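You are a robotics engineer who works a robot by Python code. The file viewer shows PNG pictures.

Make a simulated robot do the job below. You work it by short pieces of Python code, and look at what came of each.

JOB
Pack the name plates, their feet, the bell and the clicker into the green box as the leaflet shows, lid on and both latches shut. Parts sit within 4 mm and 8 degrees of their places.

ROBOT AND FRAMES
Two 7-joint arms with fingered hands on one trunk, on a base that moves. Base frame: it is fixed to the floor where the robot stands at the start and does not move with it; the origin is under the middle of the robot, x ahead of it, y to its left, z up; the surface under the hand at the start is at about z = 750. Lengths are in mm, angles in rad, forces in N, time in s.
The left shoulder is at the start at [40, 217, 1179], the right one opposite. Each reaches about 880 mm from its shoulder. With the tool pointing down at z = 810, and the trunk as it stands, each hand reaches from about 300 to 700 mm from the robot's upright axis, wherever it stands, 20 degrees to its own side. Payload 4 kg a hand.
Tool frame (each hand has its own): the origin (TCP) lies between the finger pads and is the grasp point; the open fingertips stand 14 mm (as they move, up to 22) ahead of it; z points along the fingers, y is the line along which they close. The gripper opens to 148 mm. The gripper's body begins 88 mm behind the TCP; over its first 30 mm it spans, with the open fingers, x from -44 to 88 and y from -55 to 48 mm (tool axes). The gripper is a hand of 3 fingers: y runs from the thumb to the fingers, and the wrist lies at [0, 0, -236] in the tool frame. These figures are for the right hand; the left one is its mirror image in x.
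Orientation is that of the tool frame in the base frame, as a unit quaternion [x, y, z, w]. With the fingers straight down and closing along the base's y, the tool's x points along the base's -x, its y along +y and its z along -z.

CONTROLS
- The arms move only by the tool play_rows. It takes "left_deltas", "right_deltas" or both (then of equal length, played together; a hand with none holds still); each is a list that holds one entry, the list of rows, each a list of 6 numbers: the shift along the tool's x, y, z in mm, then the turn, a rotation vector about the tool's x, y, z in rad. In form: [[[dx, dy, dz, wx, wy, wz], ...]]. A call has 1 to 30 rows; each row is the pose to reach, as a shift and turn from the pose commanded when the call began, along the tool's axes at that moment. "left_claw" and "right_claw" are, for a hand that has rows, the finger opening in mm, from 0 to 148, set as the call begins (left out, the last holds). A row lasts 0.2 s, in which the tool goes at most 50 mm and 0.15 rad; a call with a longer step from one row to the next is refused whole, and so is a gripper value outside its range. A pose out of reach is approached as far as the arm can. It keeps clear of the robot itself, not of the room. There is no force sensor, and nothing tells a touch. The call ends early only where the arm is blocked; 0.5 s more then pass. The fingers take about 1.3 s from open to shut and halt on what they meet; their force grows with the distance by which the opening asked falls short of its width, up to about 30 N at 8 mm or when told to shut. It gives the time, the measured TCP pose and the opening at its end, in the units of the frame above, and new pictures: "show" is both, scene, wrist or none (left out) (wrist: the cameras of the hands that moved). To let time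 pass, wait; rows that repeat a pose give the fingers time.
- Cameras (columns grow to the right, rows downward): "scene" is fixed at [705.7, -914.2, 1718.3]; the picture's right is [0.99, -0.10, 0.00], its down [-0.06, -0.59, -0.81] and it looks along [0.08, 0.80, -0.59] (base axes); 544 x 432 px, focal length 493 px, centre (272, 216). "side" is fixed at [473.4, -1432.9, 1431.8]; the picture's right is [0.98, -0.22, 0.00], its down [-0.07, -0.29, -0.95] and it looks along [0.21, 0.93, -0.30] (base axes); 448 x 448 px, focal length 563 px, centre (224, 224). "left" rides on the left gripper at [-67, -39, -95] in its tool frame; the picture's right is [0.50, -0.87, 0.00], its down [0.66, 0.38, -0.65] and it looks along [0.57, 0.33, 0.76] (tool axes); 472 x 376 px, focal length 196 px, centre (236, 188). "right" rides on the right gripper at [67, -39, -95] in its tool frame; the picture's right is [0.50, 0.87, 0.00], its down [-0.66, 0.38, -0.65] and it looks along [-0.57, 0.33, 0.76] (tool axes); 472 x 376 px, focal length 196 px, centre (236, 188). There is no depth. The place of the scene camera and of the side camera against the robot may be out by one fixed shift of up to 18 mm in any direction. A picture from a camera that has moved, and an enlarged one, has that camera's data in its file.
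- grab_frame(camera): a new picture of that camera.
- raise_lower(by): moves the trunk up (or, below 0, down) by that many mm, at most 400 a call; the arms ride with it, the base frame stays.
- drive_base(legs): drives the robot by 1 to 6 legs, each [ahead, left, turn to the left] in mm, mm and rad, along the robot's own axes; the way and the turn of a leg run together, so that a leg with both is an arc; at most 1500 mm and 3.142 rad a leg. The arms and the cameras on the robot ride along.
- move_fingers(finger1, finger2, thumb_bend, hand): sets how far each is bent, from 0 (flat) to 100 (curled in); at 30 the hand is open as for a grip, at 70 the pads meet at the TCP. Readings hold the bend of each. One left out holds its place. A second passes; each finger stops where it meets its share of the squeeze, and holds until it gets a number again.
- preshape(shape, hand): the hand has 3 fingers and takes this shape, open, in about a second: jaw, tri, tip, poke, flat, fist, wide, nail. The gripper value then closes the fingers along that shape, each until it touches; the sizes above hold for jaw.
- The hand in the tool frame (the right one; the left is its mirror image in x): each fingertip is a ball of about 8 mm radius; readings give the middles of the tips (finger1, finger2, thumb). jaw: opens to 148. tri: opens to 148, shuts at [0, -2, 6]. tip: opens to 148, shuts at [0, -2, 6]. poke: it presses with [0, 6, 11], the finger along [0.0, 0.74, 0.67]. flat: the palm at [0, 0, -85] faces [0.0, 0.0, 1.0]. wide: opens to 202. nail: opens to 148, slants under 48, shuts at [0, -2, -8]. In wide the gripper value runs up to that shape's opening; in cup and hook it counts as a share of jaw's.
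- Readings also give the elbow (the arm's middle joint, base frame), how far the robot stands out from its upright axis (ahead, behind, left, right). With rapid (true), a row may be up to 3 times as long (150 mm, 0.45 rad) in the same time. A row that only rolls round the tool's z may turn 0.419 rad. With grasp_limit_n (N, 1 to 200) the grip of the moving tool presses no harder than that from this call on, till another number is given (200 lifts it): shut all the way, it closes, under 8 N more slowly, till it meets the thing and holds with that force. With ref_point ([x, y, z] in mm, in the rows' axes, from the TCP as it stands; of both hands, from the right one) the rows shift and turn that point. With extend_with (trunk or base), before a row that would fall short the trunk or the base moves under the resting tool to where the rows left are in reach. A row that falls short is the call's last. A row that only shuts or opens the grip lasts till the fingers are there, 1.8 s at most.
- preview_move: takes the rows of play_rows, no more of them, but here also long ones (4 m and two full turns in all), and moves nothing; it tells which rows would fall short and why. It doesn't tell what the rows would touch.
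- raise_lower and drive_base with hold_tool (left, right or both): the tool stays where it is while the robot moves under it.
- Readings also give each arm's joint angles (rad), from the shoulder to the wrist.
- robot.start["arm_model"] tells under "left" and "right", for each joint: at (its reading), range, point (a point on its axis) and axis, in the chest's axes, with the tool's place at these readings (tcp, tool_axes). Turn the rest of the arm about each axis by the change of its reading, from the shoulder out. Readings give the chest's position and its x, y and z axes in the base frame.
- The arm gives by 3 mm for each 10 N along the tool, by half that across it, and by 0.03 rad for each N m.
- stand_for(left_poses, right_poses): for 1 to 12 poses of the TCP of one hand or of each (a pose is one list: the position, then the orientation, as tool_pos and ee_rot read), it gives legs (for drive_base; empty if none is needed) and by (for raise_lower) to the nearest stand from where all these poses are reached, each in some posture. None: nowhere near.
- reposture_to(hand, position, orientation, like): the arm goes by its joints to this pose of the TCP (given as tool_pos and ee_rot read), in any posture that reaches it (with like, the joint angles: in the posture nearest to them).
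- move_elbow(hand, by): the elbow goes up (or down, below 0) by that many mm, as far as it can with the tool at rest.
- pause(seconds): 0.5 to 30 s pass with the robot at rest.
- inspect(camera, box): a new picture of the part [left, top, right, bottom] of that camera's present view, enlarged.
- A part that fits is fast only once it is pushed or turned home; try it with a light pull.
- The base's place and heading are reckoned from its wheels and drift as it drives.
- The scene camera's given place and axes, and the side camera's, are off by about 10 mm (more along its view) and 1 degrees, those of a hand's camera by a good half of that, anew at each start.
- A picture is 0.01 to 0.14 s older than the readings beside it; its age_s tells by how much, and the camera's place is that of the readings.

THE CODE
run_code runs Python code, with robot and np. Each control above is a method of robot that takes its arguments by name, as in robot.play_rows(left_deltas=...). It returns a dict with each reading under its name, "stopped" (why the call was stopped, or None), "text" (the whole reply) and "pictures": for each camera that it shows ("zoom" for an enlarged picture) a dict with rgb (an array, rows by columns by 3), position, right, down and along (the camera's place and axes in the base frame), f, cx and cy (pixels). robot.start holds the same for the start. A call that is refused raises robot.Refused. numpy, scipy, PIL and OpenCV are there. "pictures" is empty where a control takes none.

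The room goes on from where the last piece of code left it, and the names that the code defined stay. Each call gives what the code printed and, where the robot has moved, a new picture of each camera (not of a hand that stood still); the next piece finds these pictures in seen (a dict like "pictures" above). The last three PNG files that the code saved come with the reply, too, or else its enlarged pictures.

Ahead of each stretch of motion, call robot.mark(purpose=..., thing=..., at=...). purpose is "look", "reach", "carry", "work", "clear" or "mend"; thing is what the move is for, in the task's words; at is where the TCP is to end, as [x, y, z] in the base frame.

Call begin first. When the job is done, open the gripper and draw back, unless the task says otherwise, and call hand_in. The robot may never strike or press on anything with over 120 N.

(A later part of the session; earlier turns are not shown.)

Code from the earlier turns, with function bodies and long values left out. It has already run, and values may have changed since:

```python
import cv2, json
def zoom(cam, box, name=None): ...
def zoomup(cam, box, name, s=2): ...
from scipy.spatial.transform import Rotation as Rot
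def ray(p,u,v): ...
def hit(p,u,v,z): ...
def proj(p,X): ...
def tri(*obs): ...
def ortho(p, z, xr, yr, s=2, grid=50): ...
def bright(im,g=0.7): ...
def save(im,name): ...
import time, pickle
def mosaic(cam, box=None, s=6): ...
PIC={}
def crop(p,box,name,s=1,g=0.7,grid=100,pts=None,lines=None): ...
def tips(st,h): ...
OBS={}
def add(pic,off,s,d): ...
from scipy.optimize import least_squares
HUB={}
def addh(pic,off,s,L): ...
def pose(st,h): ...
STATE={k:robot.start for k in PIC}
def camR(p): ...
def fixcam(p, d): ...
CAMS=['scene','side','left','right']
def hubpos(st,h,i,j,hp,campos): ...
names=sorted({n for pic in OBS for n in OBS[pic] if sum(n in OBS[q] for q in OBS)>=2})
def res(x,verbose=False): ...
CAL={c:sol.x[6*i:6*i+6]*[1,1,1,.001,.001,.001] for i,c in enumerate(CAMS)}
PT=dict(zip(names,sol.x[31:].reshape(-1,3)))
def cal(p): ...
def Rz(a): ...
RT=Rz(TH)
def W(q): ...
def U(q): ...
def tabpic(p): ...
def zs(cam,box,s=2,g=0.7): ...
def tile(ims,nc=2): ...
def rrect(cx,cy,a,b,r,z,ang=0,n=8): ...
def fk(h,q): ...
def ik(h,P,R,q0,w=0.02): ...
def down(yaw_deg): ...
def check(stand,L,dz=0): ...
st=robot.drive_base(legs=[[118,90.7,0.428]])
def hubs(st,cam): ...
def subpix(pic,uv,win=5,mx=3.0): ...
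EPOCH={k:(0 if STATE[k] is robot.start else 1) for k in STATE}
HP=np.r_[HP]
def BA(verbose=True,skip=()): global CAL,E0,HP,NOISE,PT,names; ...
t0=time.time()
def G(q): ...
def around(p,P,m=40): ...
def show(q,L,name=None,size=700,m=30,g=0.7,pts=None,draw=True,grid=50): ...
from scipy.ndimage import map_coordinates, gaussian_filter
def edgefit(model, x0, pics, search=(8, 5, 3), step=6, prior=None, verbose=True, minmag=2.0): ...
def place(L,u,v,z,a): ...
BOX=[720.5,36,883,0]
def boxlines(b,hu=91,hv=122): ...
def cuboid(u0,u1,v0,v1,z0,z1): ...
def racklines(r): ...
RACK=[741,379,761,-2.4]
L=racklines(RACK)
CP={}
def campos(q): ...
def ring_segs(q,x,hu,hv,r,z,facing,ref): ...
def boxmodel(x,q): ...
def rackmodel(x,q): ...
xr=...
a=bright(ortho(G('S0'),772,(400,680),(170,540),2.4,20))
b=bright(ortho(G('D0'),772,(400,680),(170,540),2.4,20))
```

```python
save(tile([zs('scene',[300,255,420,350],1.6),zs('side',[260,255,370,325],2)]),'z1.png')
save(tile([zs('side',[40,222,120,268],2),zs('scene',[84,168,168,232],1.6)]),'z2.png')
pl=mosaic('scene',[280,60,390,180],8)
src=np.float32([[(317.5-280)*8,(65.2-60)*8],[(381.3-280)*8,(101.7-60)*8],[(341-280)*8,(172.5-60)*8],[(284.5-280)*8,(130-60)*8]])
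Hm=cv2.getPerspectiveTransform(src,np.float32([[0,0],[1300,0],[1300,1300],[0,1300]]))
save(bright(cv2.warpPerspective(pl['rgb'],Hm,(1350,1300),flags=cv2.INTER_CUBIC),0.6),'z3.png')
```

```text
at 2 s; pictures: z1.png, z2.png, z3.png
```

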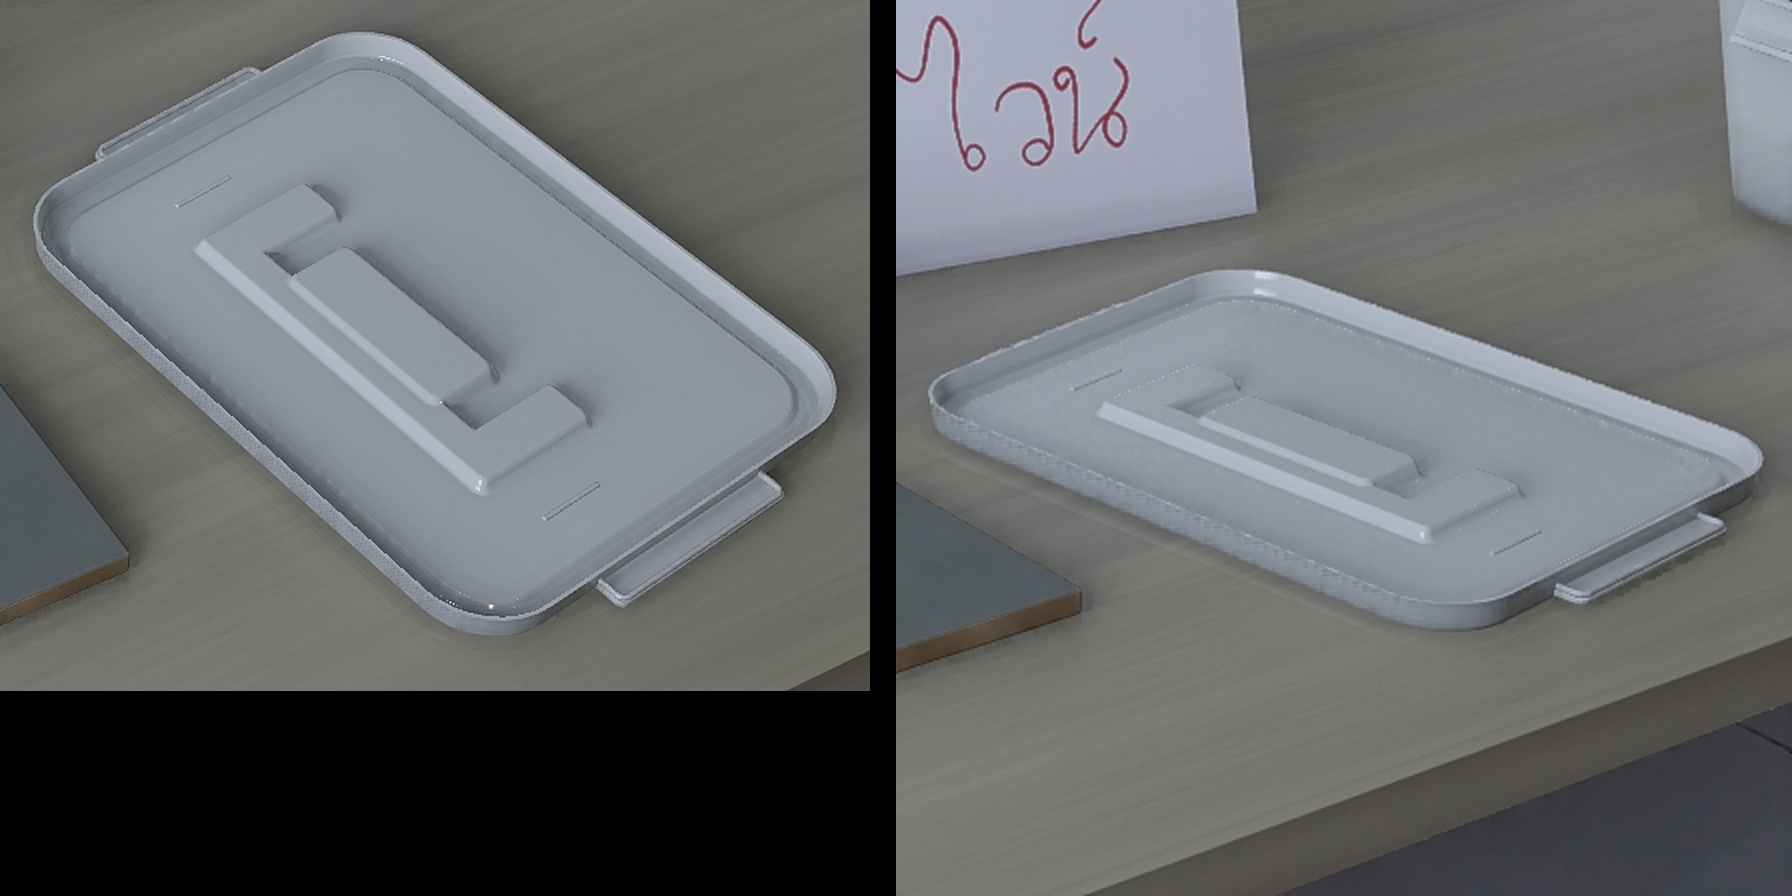

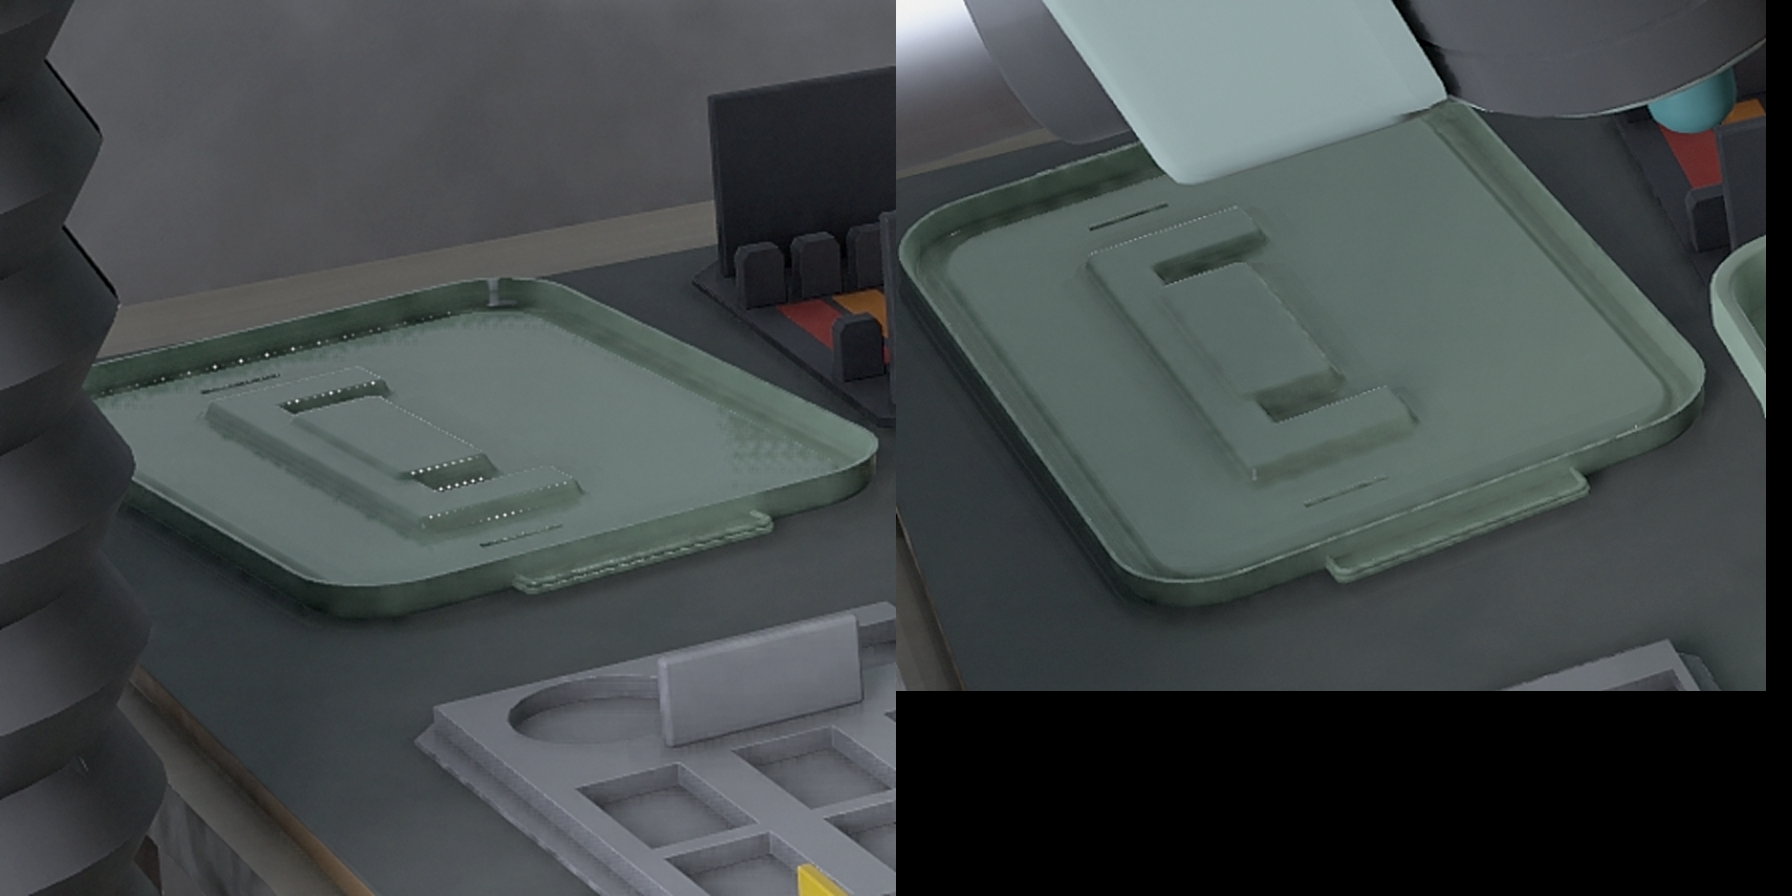

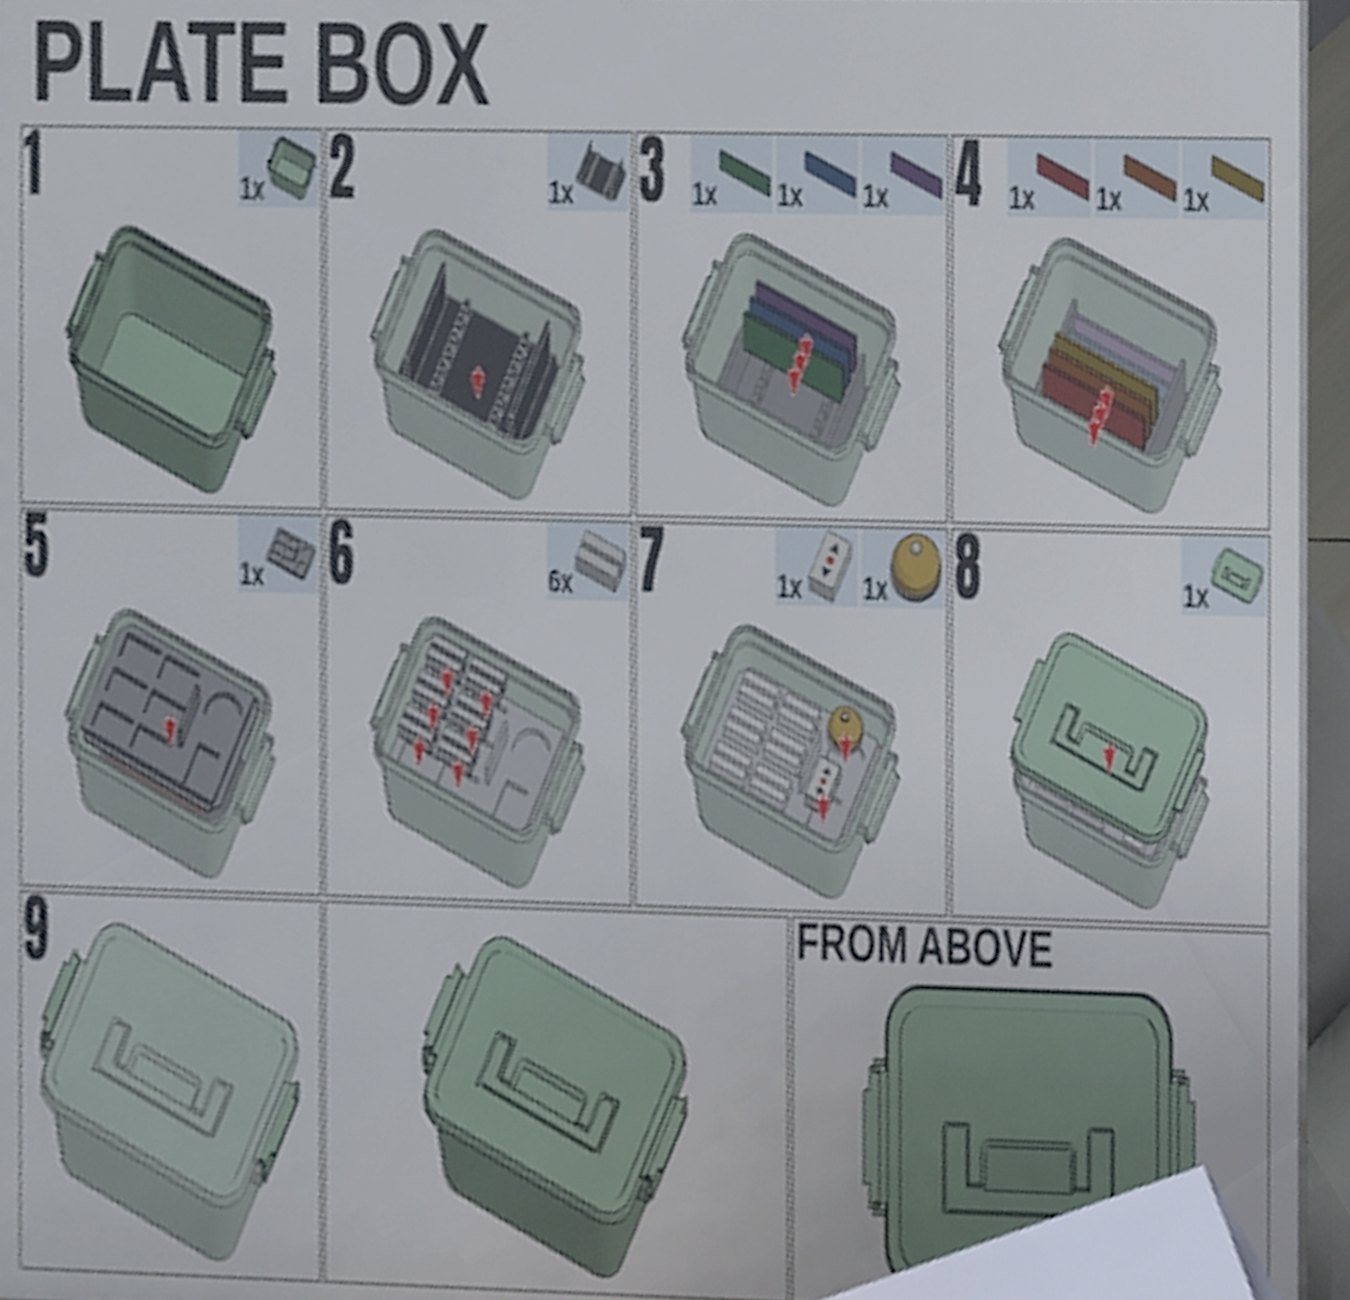

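```python
def avgzoom(cam,box,n=4):
    ps=[zoom(cam,box) for i in range(n)]; p=dict(ps[0]); p['rgb']=np.mean([q['rgb'] for q in ps],0).astype(np.uint8); return p
def stretch(im,lo=1,hi=99.5):
    a,b=np.percentile(im,[lo,hi]); return np.clip((im.astype(float)-a)/(b-a)*255,0,255).astype(np.uint8)
def up(im,s): return cv2.resize(im,None,fx=s,fy=s,interpolation=cv2.INTER_CUBIC)
a=avgzoom('side',[274,182,294,202]); b=avgzoom('scene',[336,126,359,149]); c=avgzoom('right',[160,287,182,305]); d=avgzoom('right',[197,284,222,304])
save(tile([up(stretch(a['rgb']),1.6),up(stretch(b['rgb']),1.6),up(stretch(c['rgb'][::-1,::-1]),1.6),up(stretch(d['rgb'][::-1,::-1]),1.6)]),'z1.png')
a=avgzoom('scene',[288,112,326,150]); b=avgzoom('scene',[318,138,345,162])
save(tile([up(stretch(a['rgb']),2.2),up(stretch(b['rgb']),1.8)]),'z2.png')
```

```text
at 2 s; pictures: z1.png
```

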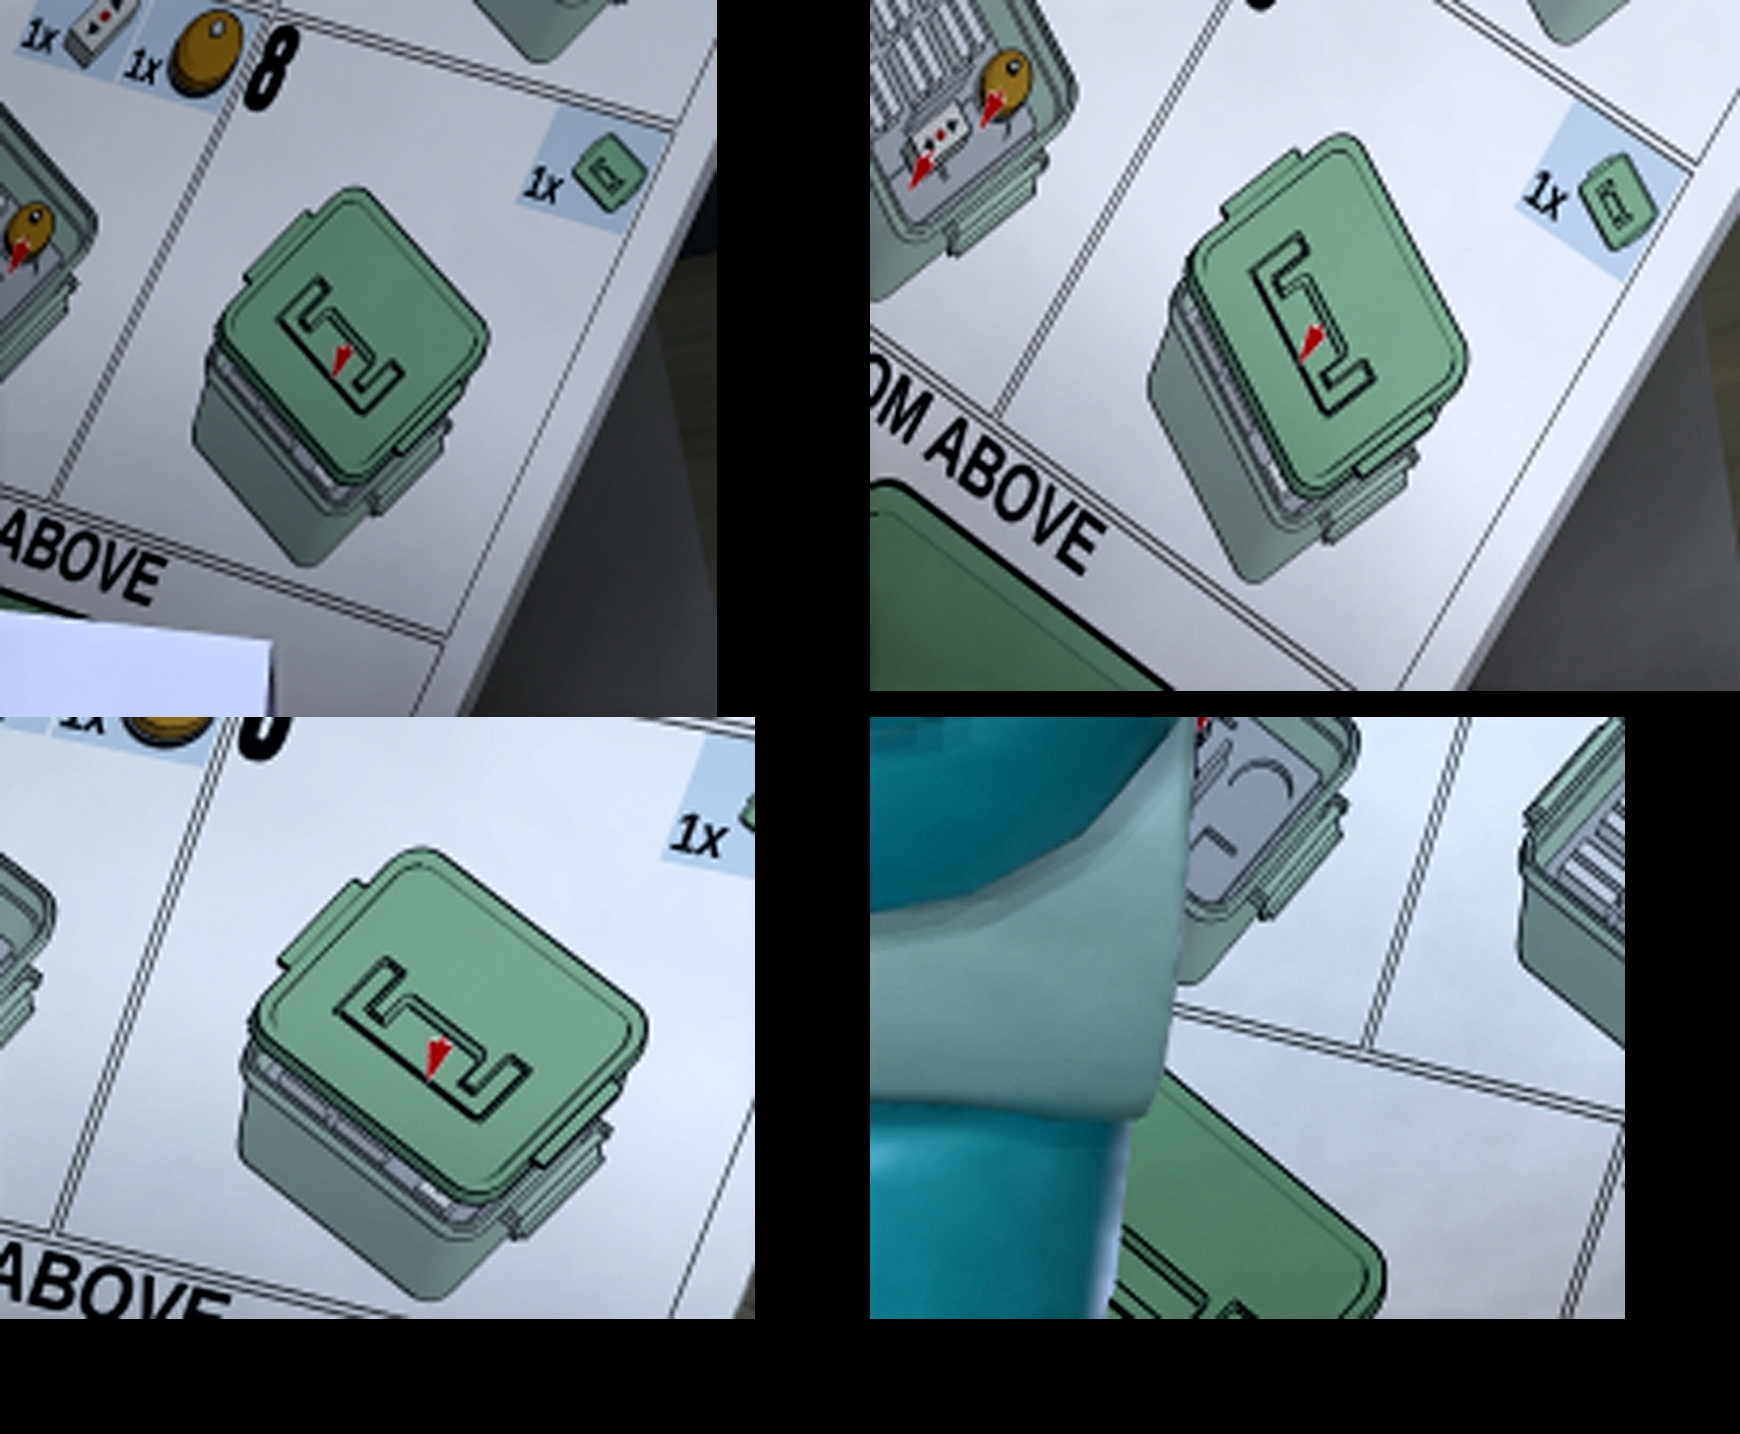

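```python
from scipy.spatial.transform import Slerp
CMD={}
def meas(h,s=None):
    s=s or st; P,R=pose(s,h); return U(P), RT.T@R
def sync(h): CMD[h]=meas(h)
sync('left'); sync('right')
def yawof(R): return np.degrees(np.arctan2(R[1,1],R[0,1]))
def dense(P0,R0,wps,blend):
    # wps: list of (P,R,vmax); returns dense positions, rotations, speed limits
    Ps=[np.array(P0,float)]+[np.array(w[0],float) for w in wps]; Rs=[R0]+[w[1] for w in wps]; V=[w[2] for w in wps]
    n=len(wps); N=60; t=np.linspace(0,n,n*N+1)
    P=np.stack([np.interp(t,np.arange(n+1),np.array(Ps)[:,k]) for k in range(3)],1)
    Q=Slerp(np.arange(n+1),Rot.from_matrix(np.array(Rs)))(t)
    vl=np.array(V)[np.minimum(t.astype(int),n-1)].astype(float)
    for i in range(1,n):
        b=blend[i-1] if hasattr(blend,'__len__') else blend
        la=np.linalg.norm(Ps[i]-Ps[i-1]); lb=np.linalg.norm(Ps[i+1]-Ps[i])
        if b<=0 or la<1e-6 or lb<1e-6: continue
        ka=int(N*min(.5,b/la)); kb=int(N*min(.5,b/lb))
        if ka<1 or kb<1: continue
        A,B,Cc=P[i*N-ka].copy(),Ps[i],P[i*N+kb].copy(); s=np.r_[np.linspace(0,.5,ka+1),np.linspace(.5,1,kb+1)[1:]][:,None]
        P[i*N-ka:i*N+kb+1]=(1-s)**2*A+2*s*(1-s)*B+s*s*Cc
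    return P,Q,vl
def timed(P,Q,vl,wmax=0.135,acc=16.):
    ds=np.linalg.norm(np.diff(P,axis=0),axis=1); da=(Q[1:]*Q[:-1].inv()).magnitude()
    l=np.maximum(np.maximum(ds,da*45/wmax),1e-6); v=np.minimum(vl,46.).copy(); v[0]=v[-1]=2.
    for i in range(1,len(v)): v[i]=min(v[i],np.sqrt(v[i-1]**2+2*acc*l[i-1]))
    for i in range(len(v)-2,-1,-1): v[i]=min(v[i],np.sqrt(v[i+1]**2+2*acc*l[i]))
    return np.r_[0,np.cumsum(2*l/(v[1:]+v[:-1]))]
def sample(P,Q,T,n):
    ts=np.minimum(np.arange(1,n+1)/n*T[-1],T[-1])
    return np.stack([np.interp(ts,T,P[:,k]) for k in range(3)],1), Slerp(T,Q)(ts).as_matrix()
def torows(h,Ps,Rs):
    P0,R0=CMD[h]
    return [np.r_[R0.T@(p-P0),Rot.from_matrix(R0.T@r).as_rotvec()].round(4).tolist() for p,r in zip(Ps,Rs)]
def report(hs=('left','right')):
    for h in hs:
        P,R=meas(h); Pc,Rc=CMD[h]
        print(h,'at',P,'yaw %.1f'%yawof(R),'z-axis',np.array2string(R[:,2],precision=3),'off',P-Pc,np.degrees(Rot.from_matrix(R@Rc.T).as_rotvec()),'open',st[h+'_opening'],'bend',st[h+'_bend'],'\n   tips',st[h+'_fingertips'],'q',st[h+'_joint angles'],'elbow',U(st[h+'_elbow']))
    print('t',st['t'],'stopped',st['stopped'],'chest z',st['chest position'][2])
def play(paths,claw={},preview=False,quiet=False,**kw):
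    # paths: hand -> (Ps,Rs)
    global st
    n=len(next(iter(paths.values()))[0]); k=int(np.ceil(n/30)); cuts=np.linspace(0,n,k+1).round().astype(int)
    for a,b in zip(cuts[:-1],cuts[1:]):
        args={h+'_deltas':[torows(h,paths[h][0][a:b],paths[h][1][a:b])] for h in paths}
        if preview:
            print(robot.preview_move(**args)['text']); continue
        if a==0:
            for h in claw: args[h+'_claw']=claw[h]
        st=robot.play_rows(**args,**kw)
        for h in paths: CMD[h]=(np.array(paths[h][0][b-1],float),paths[h][1][b-1])
        if st['stopped']:
            print('STOPPED',st['text']); break
    if not preview and not quiet: print(n,'rows'); report(list(paths))
def go(claw={},blend=40,preview=False,quiet=False,hold=0,kw={},**wp):
    D={h:dense(*CMD[h],wp[h],blend) for h in wp}; T={h:timed(*D[h]) for h in wp}
    n=int(np.ceil(max(T[h][-1] for h in wp)))
    paths={h:sample(D[h][0],D[h][1],T[h],n) for h in wp}
    if hold: paths={h:(np.vstack([p]+[p[-1:]]*hold),np.concatenate([r]+[r[-1:]]*hold)) for h,(p,r) in paths.items()}
    play(paths,claw,preview,quiet,**kw)
def grip(h,w,n=1,**kw):
    play({h:(np.array([CMD[h][0]]*n),np.array([CMD[h][1]]*n))},{h:w},**kw)
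def mark(purpose,thing,at): robot.mark(purpose=purpose,thing=thing,at=[round(float(x),1) for x in W(at)])
def snap(name,cam,box=None,s=5):
    PIC[name]=mosaic(cam,box,s); STATE[name]=st; EPOCH[name]=1; CP.pop(name,None); return G(name)
RA=down(87.74); wallA=np.array([743.3,458.9,829.6])
Lw=[(wallA+[0,3.5,55],RA,45)]; Rw=[([600,-150,1040],down(140),45),([644.2,-236.2,895],down(180),45)]
go(left=Lw,right=Rw,blend=120,preview=True)
mark('reach','plate rack',Lw[-1][0])
go(left=Lw,right=Rw,blend=120,claw={'left':44,'right':44})
```

```text
every row is in reach
left fingertips at the last pose, as now bent (base frame): [[576.0, 767.0, 878.0], [442.0, 720.0, 878.0], [549.0, 628.0, 878.0]]
right fingertips at the last pose, as now bent (base frame): [[673.0, -63.0, 890.0], [622.0, 69.0, 889.0], [762.0, 48.0, 889.0]]
14 rows
left at [743.7 463.8 884.4] yaw 87.8 z-axis [-0.002  0.    -1.   ] off [ 0.4  1.4 -0.2] [0.  0.1 0.1] open 43.2 bend [58.0, 58.0, 58.0] 
   tips [[-25.3, 14.8, 6.3], [25.9, 14.8, 5.6], [-0.5, -29.7, 6.1]] q [1.497, 0.597, -1.627, 0.846, -2.094, 1.754, -1.958] elbow [ 460.4  483.5 1153.6]
right at [ 646.  -234.6  895.8] yaw 179.8 z-axis [-0.006 -0.002 -1.   ] off [1.8 1.6 0.8] [-0.1  0.3 -0.2] open 44.0 bend [58.0, 58.0, 58.0] 
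   tips [[26.1, 14.9, 6.2], [-26.6, 14.9, 5.9], [0.5, -30.2, 6.3]] q [1.628, 0.958, -1.801, 1.712, -2.065, 1.658, 0.312] elbow [ 430.8 -412.8 1186. ]
t 6.0 stopped None chest z 1178.2
at 6 s; pictures: scene, right, left, side
```

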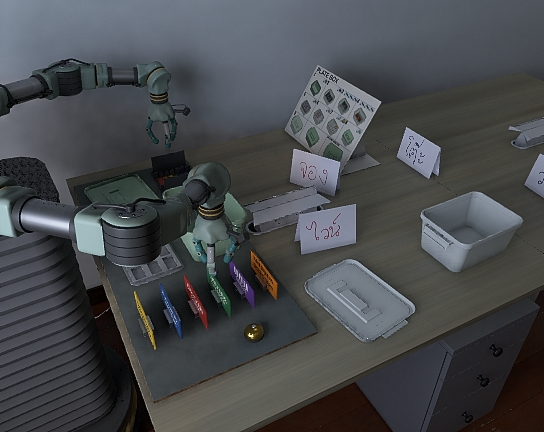

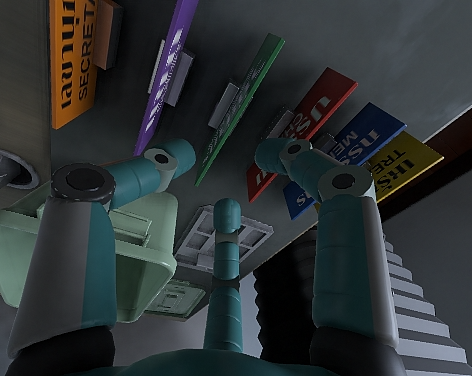

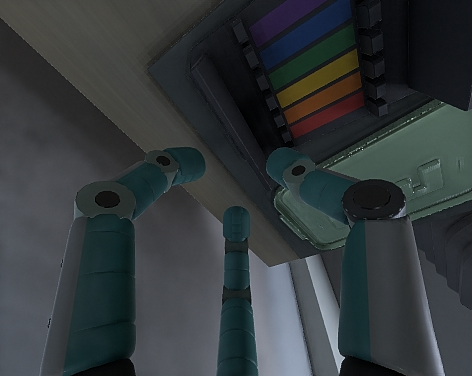

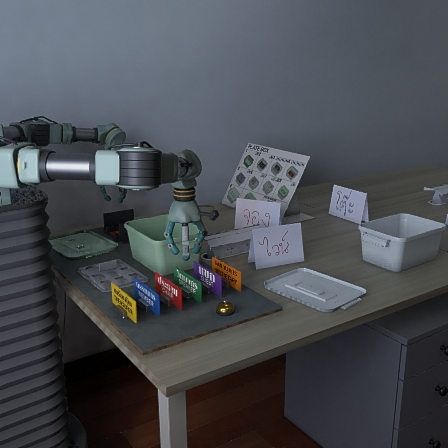

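```python
snap('S2','scene',[130,60,280,330],6); snap('D2','side',[140,170,250,330],6)
snap('L2','left',[60,0,472,260],4); snap('R2','right',[0,0,472,330],4)
a=crop(G('D2'),[100,100,500,620],None,2,grid=50); b=crop(G('S2'),[50,130,400,560],None,2.3,grid=50)
save(tile([a,b]),'z1.png')
def racklines(r):
    L=cuboid(-62,62,77,82,3,66)+cuboid(-62,62,-82,-77,3,66)
    L.append(np.array([[-70,-88,3],[-70,88,3],[-56,102,3],[56,102,3],[70,88,3],[70,-88,3],[56,-102,3],[-56,-102,3],[-70,-88,3]],float))
    for k in range(6): c=(k-2.5)*19.9; L.append(cuboid(c-8,c+8,-37,37,3,3)[0])
    return place(L,*r)
RACK=list(xr[:4])
crop(G('L2'),[250,0,1648,1000],'z2.png',1,g=0.5,lines=racklines(RACK))
PL={'y':(450.9,-243.6),'b':(516.6,-243.6),'r':(582.1,-243.9),'g':(647.5,-236.2),'p':(713.1,-236),'o':(778.5,-235.9)}
def platelines(c,z=799.5,a=0): return place(cuboid(-2,2,-74.2,74.2,-29.5,29.5),c[0],c[1],z,a)
crop(G('R2'),[100,0,1888,1000],'z3.png',0.85,lines=sum([platelines(PL[k]) for k in PL],[]))
```

```text
at 6 s; pictures: z1.png, z2.png, z3.png
```

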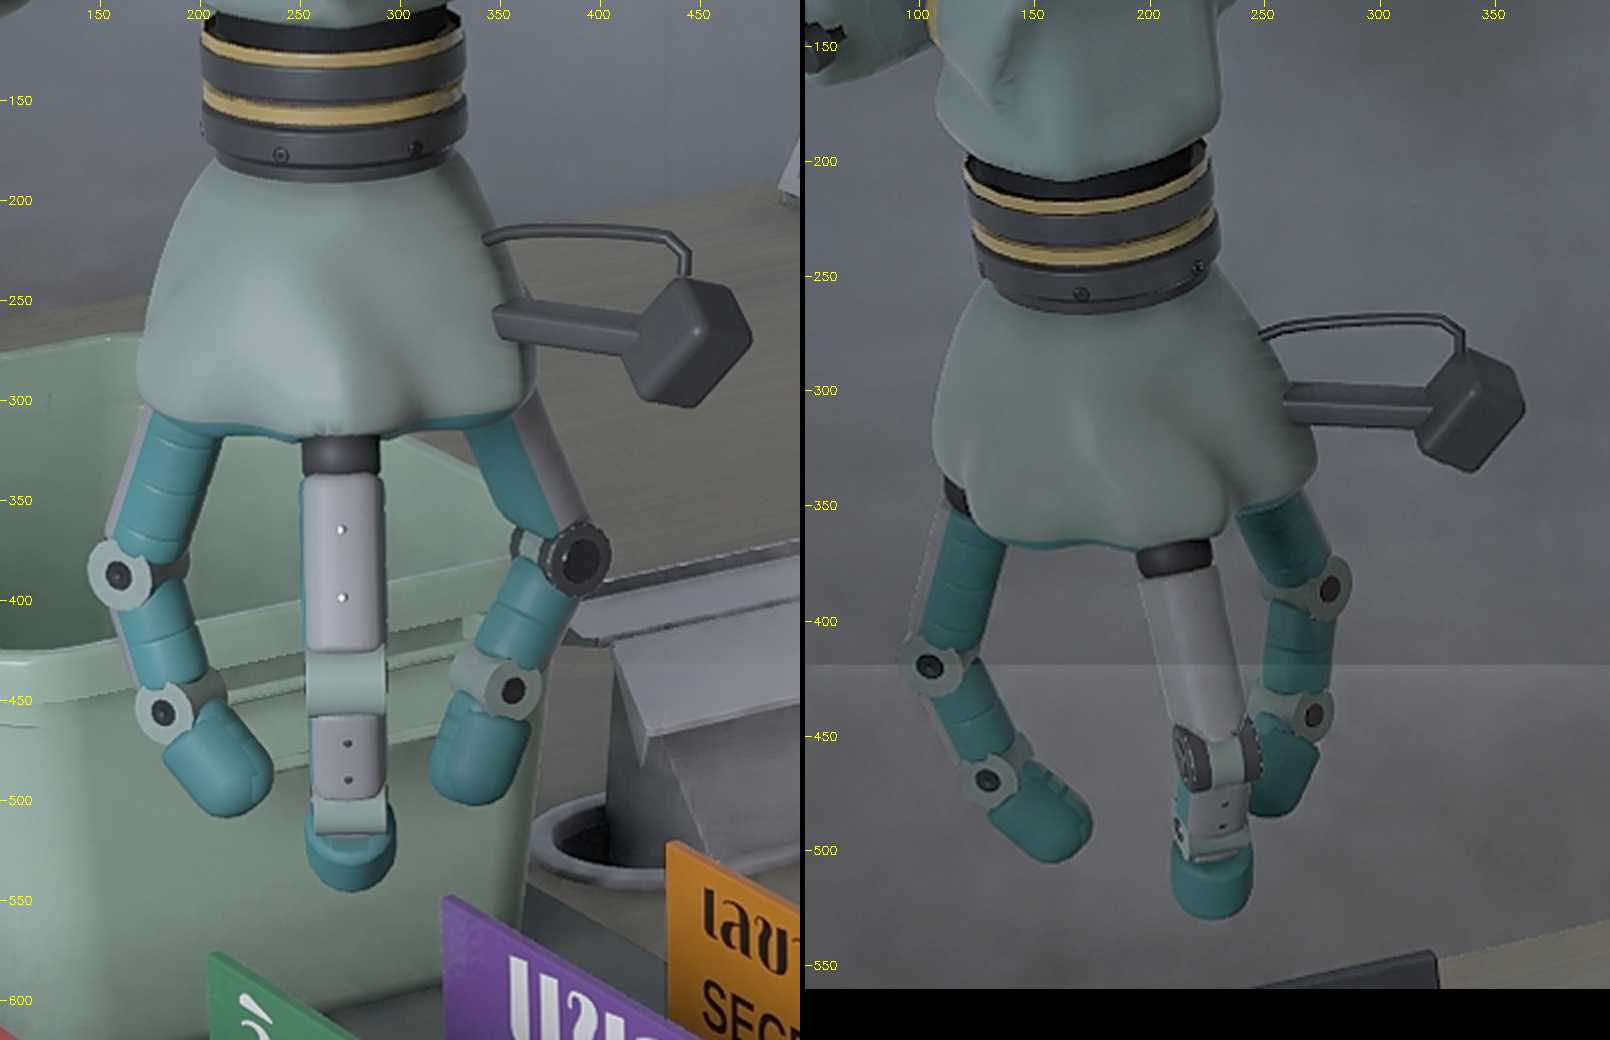

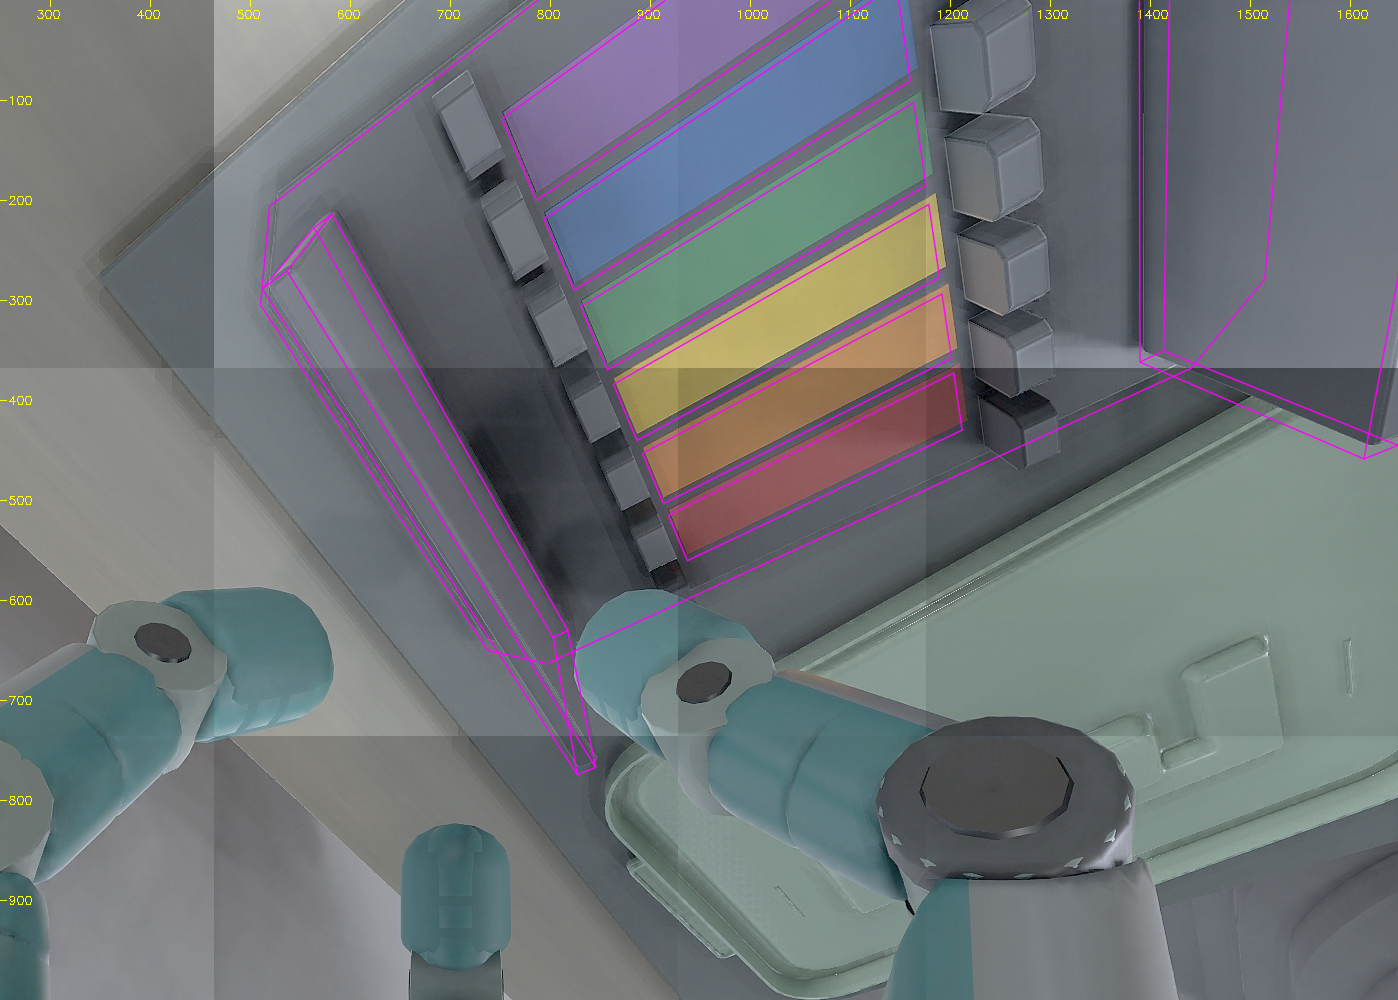

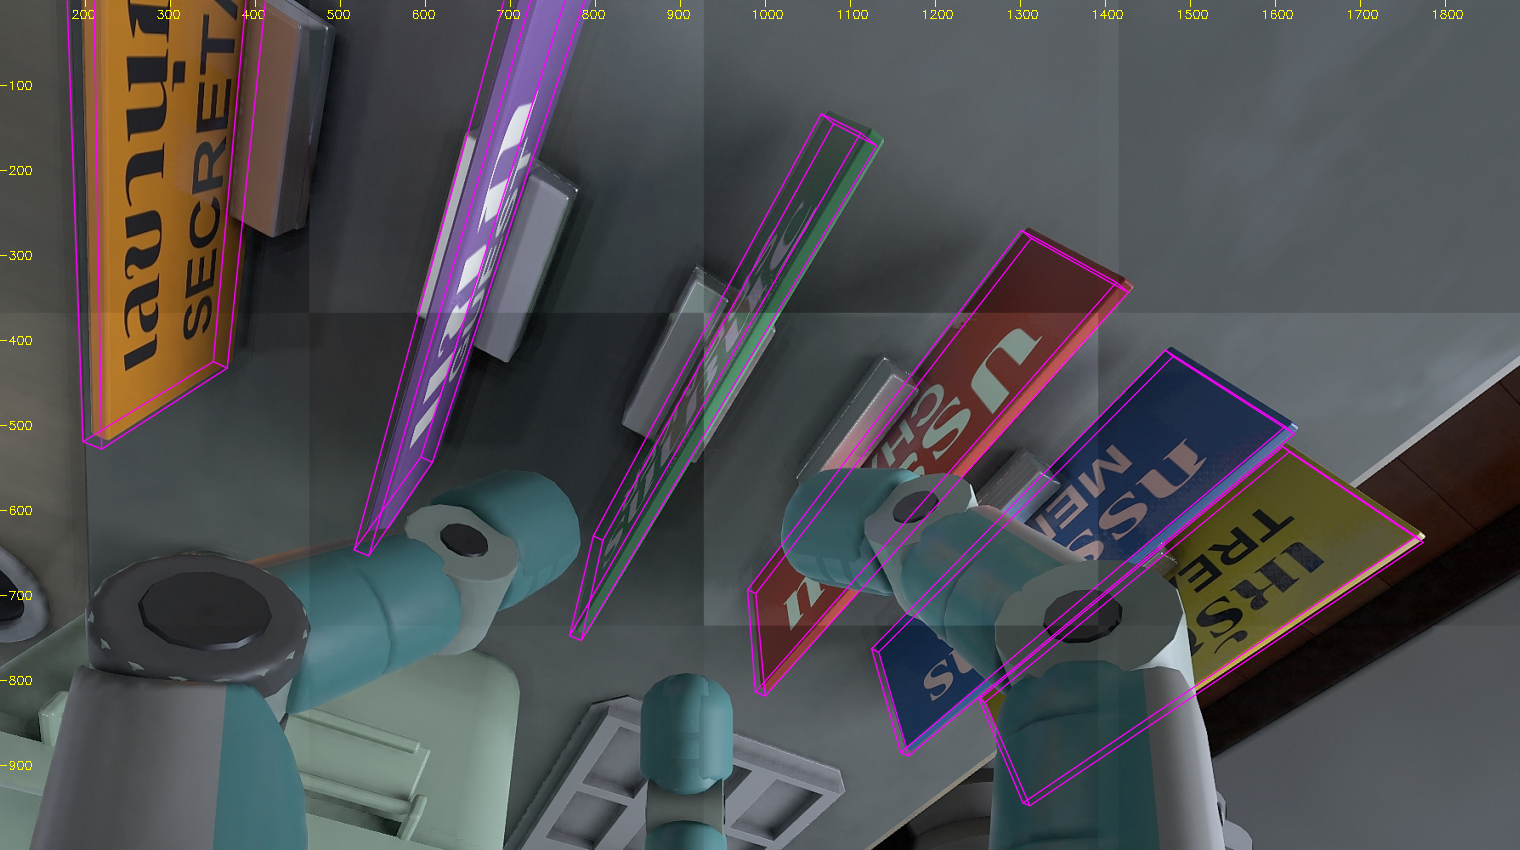

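```python
sync('left'); sync('right')
Pg=wallA+[0.2,3.5,-3]
mark('reach','plate rack',Pg)
go(left=[(Pg,RA,25)],quiet=True)
grip('left',0)
mark('carry','plate rack',Pg+[0,0,45])
go(left=[(Pg+[0,0,45],RA,14)])
snap('L3','left',[60,0,472,260],4); snap('S3','scene',[130,100,230,200],6); snap('D3','side',[80,170,170,260],6)
r=list(RACK); r[2]+=45
save(tile([show(q,racklines(r),size=750,g=0.5,m=60) for q in ['S3','D3','L3']]),'z1.png')
```

```text
1 rows
left at [744.9 463.5 825.4] yaw 87.8 z-axis [-0.002  0.    -1.   ] off [ 1.4  1.1 -1.2] [0.  0.1 0.1] open 14.1 bend [60.0, 70.0, 67.0] 
   tips [[-23.5, 12.7, 5.6], [4.9, 6.0, 6.7], [0.5, -12.7, 5.6]] q [1.391, 0.55, -1.604, 0.745, -2.075, 1.641, -1.96] elbow [ 466.6  470.2 1117.2]
t 9.4 stopped None chest z 1178.2
4 rows
left at [742.8 464.7 870. ] yaw 87.6 z-axis [ 0.001 -0.006 -1.   ] off [-0.7  2.3 -1.6] [-0.4 -0.  -0.1] open 11.4 bend [70.0, 74.0, 68.0] 
   tips [[-12.6, 3.4, -0.3], [-4.4, 8.1, 1.1], [0.2, -9.5, 4.2]] q [1.477, 0.592, -1.628, 0.833, -2.077, 1.721, -1.957] elbow [ 463.5  485.1 1148.1]
t 11.0 stopped None chest z 1178.2
at 11 s; pictures: scene, left, side, z1.png
```

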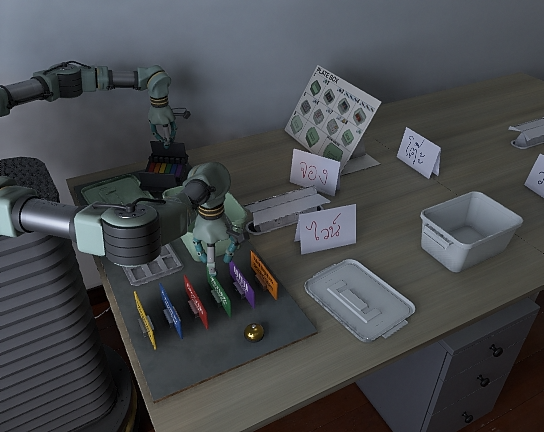

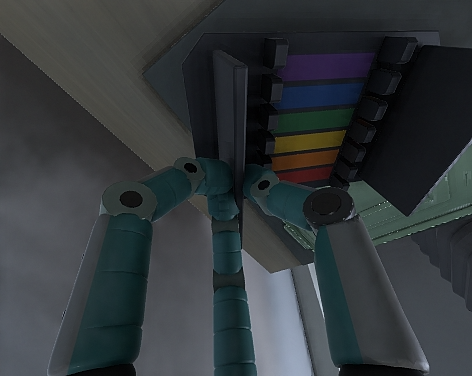

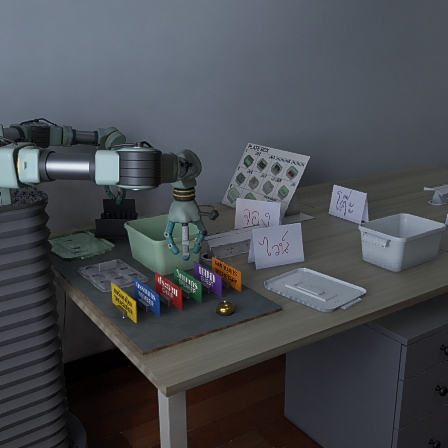

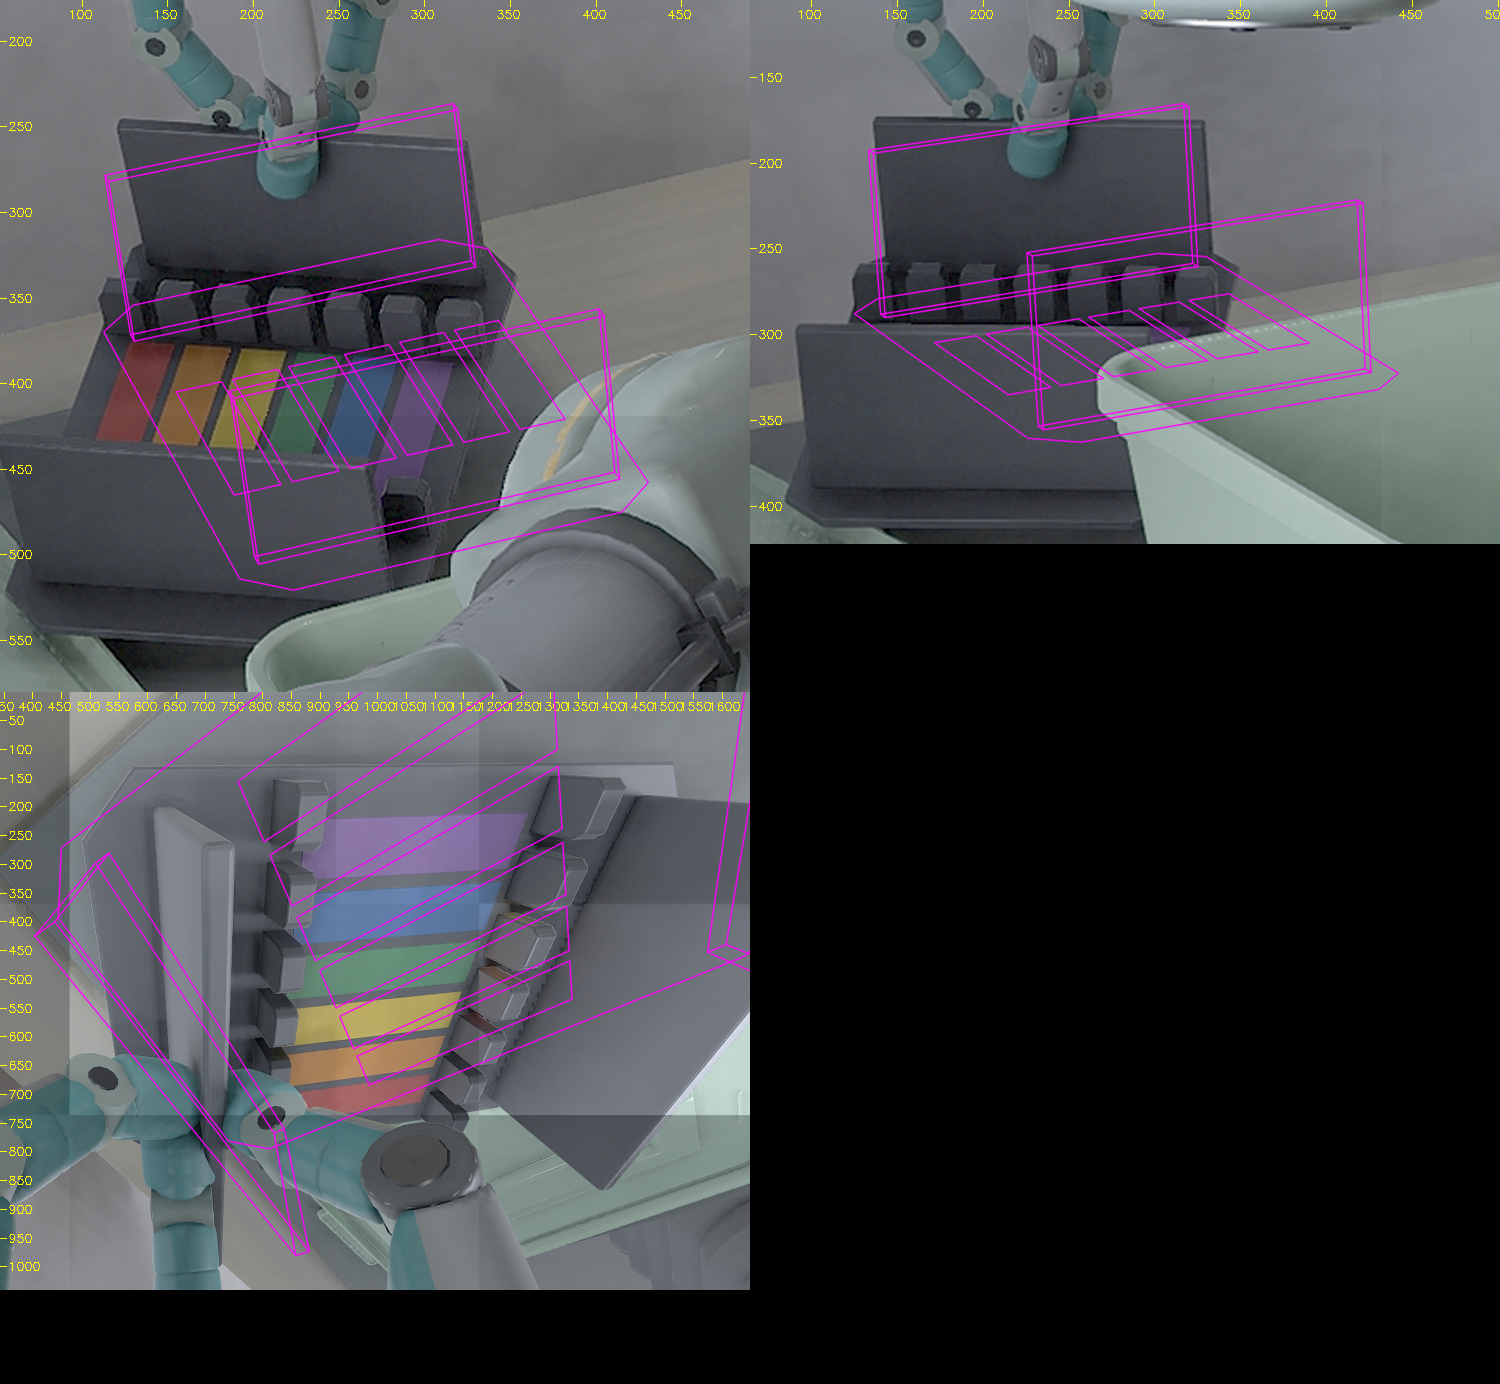

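```python
def pose6(L,x): 
    R=Rot.from_euler('ZYX',x[3:6],degrees=True).as_matrix()
    return [np.asarray(l,float)@R.T+x[:3] for l in L]
def fitpts(obs,x0):
    # obs: (pic, local point, u, v)
    GG={q:G(q) for q in {o[0] for o in obs}}
    f=lambda x:np.concatenate([proj(GG[q],pose6([[p]],x)[0])[0]-[u,v] for q,p,u,v in obs])
    s=least_squares(f,x0,loss='soft_l1'); print('pose',s.x,'res',s.fun.round(0)); return s.x
a=crop(G('S3'),[0,180,450,600],None,1.8,0.5,50); b=crop(G('D3'),[20,120,420,440],None,2,0.5,50)
save(tile([a,b]),'z1.png'); crop(G('L3'),[450,50,1648,900],'z2.png',1,0.5,50)
```

```text
at 11 s; pictures: z1.png, z2.png
```

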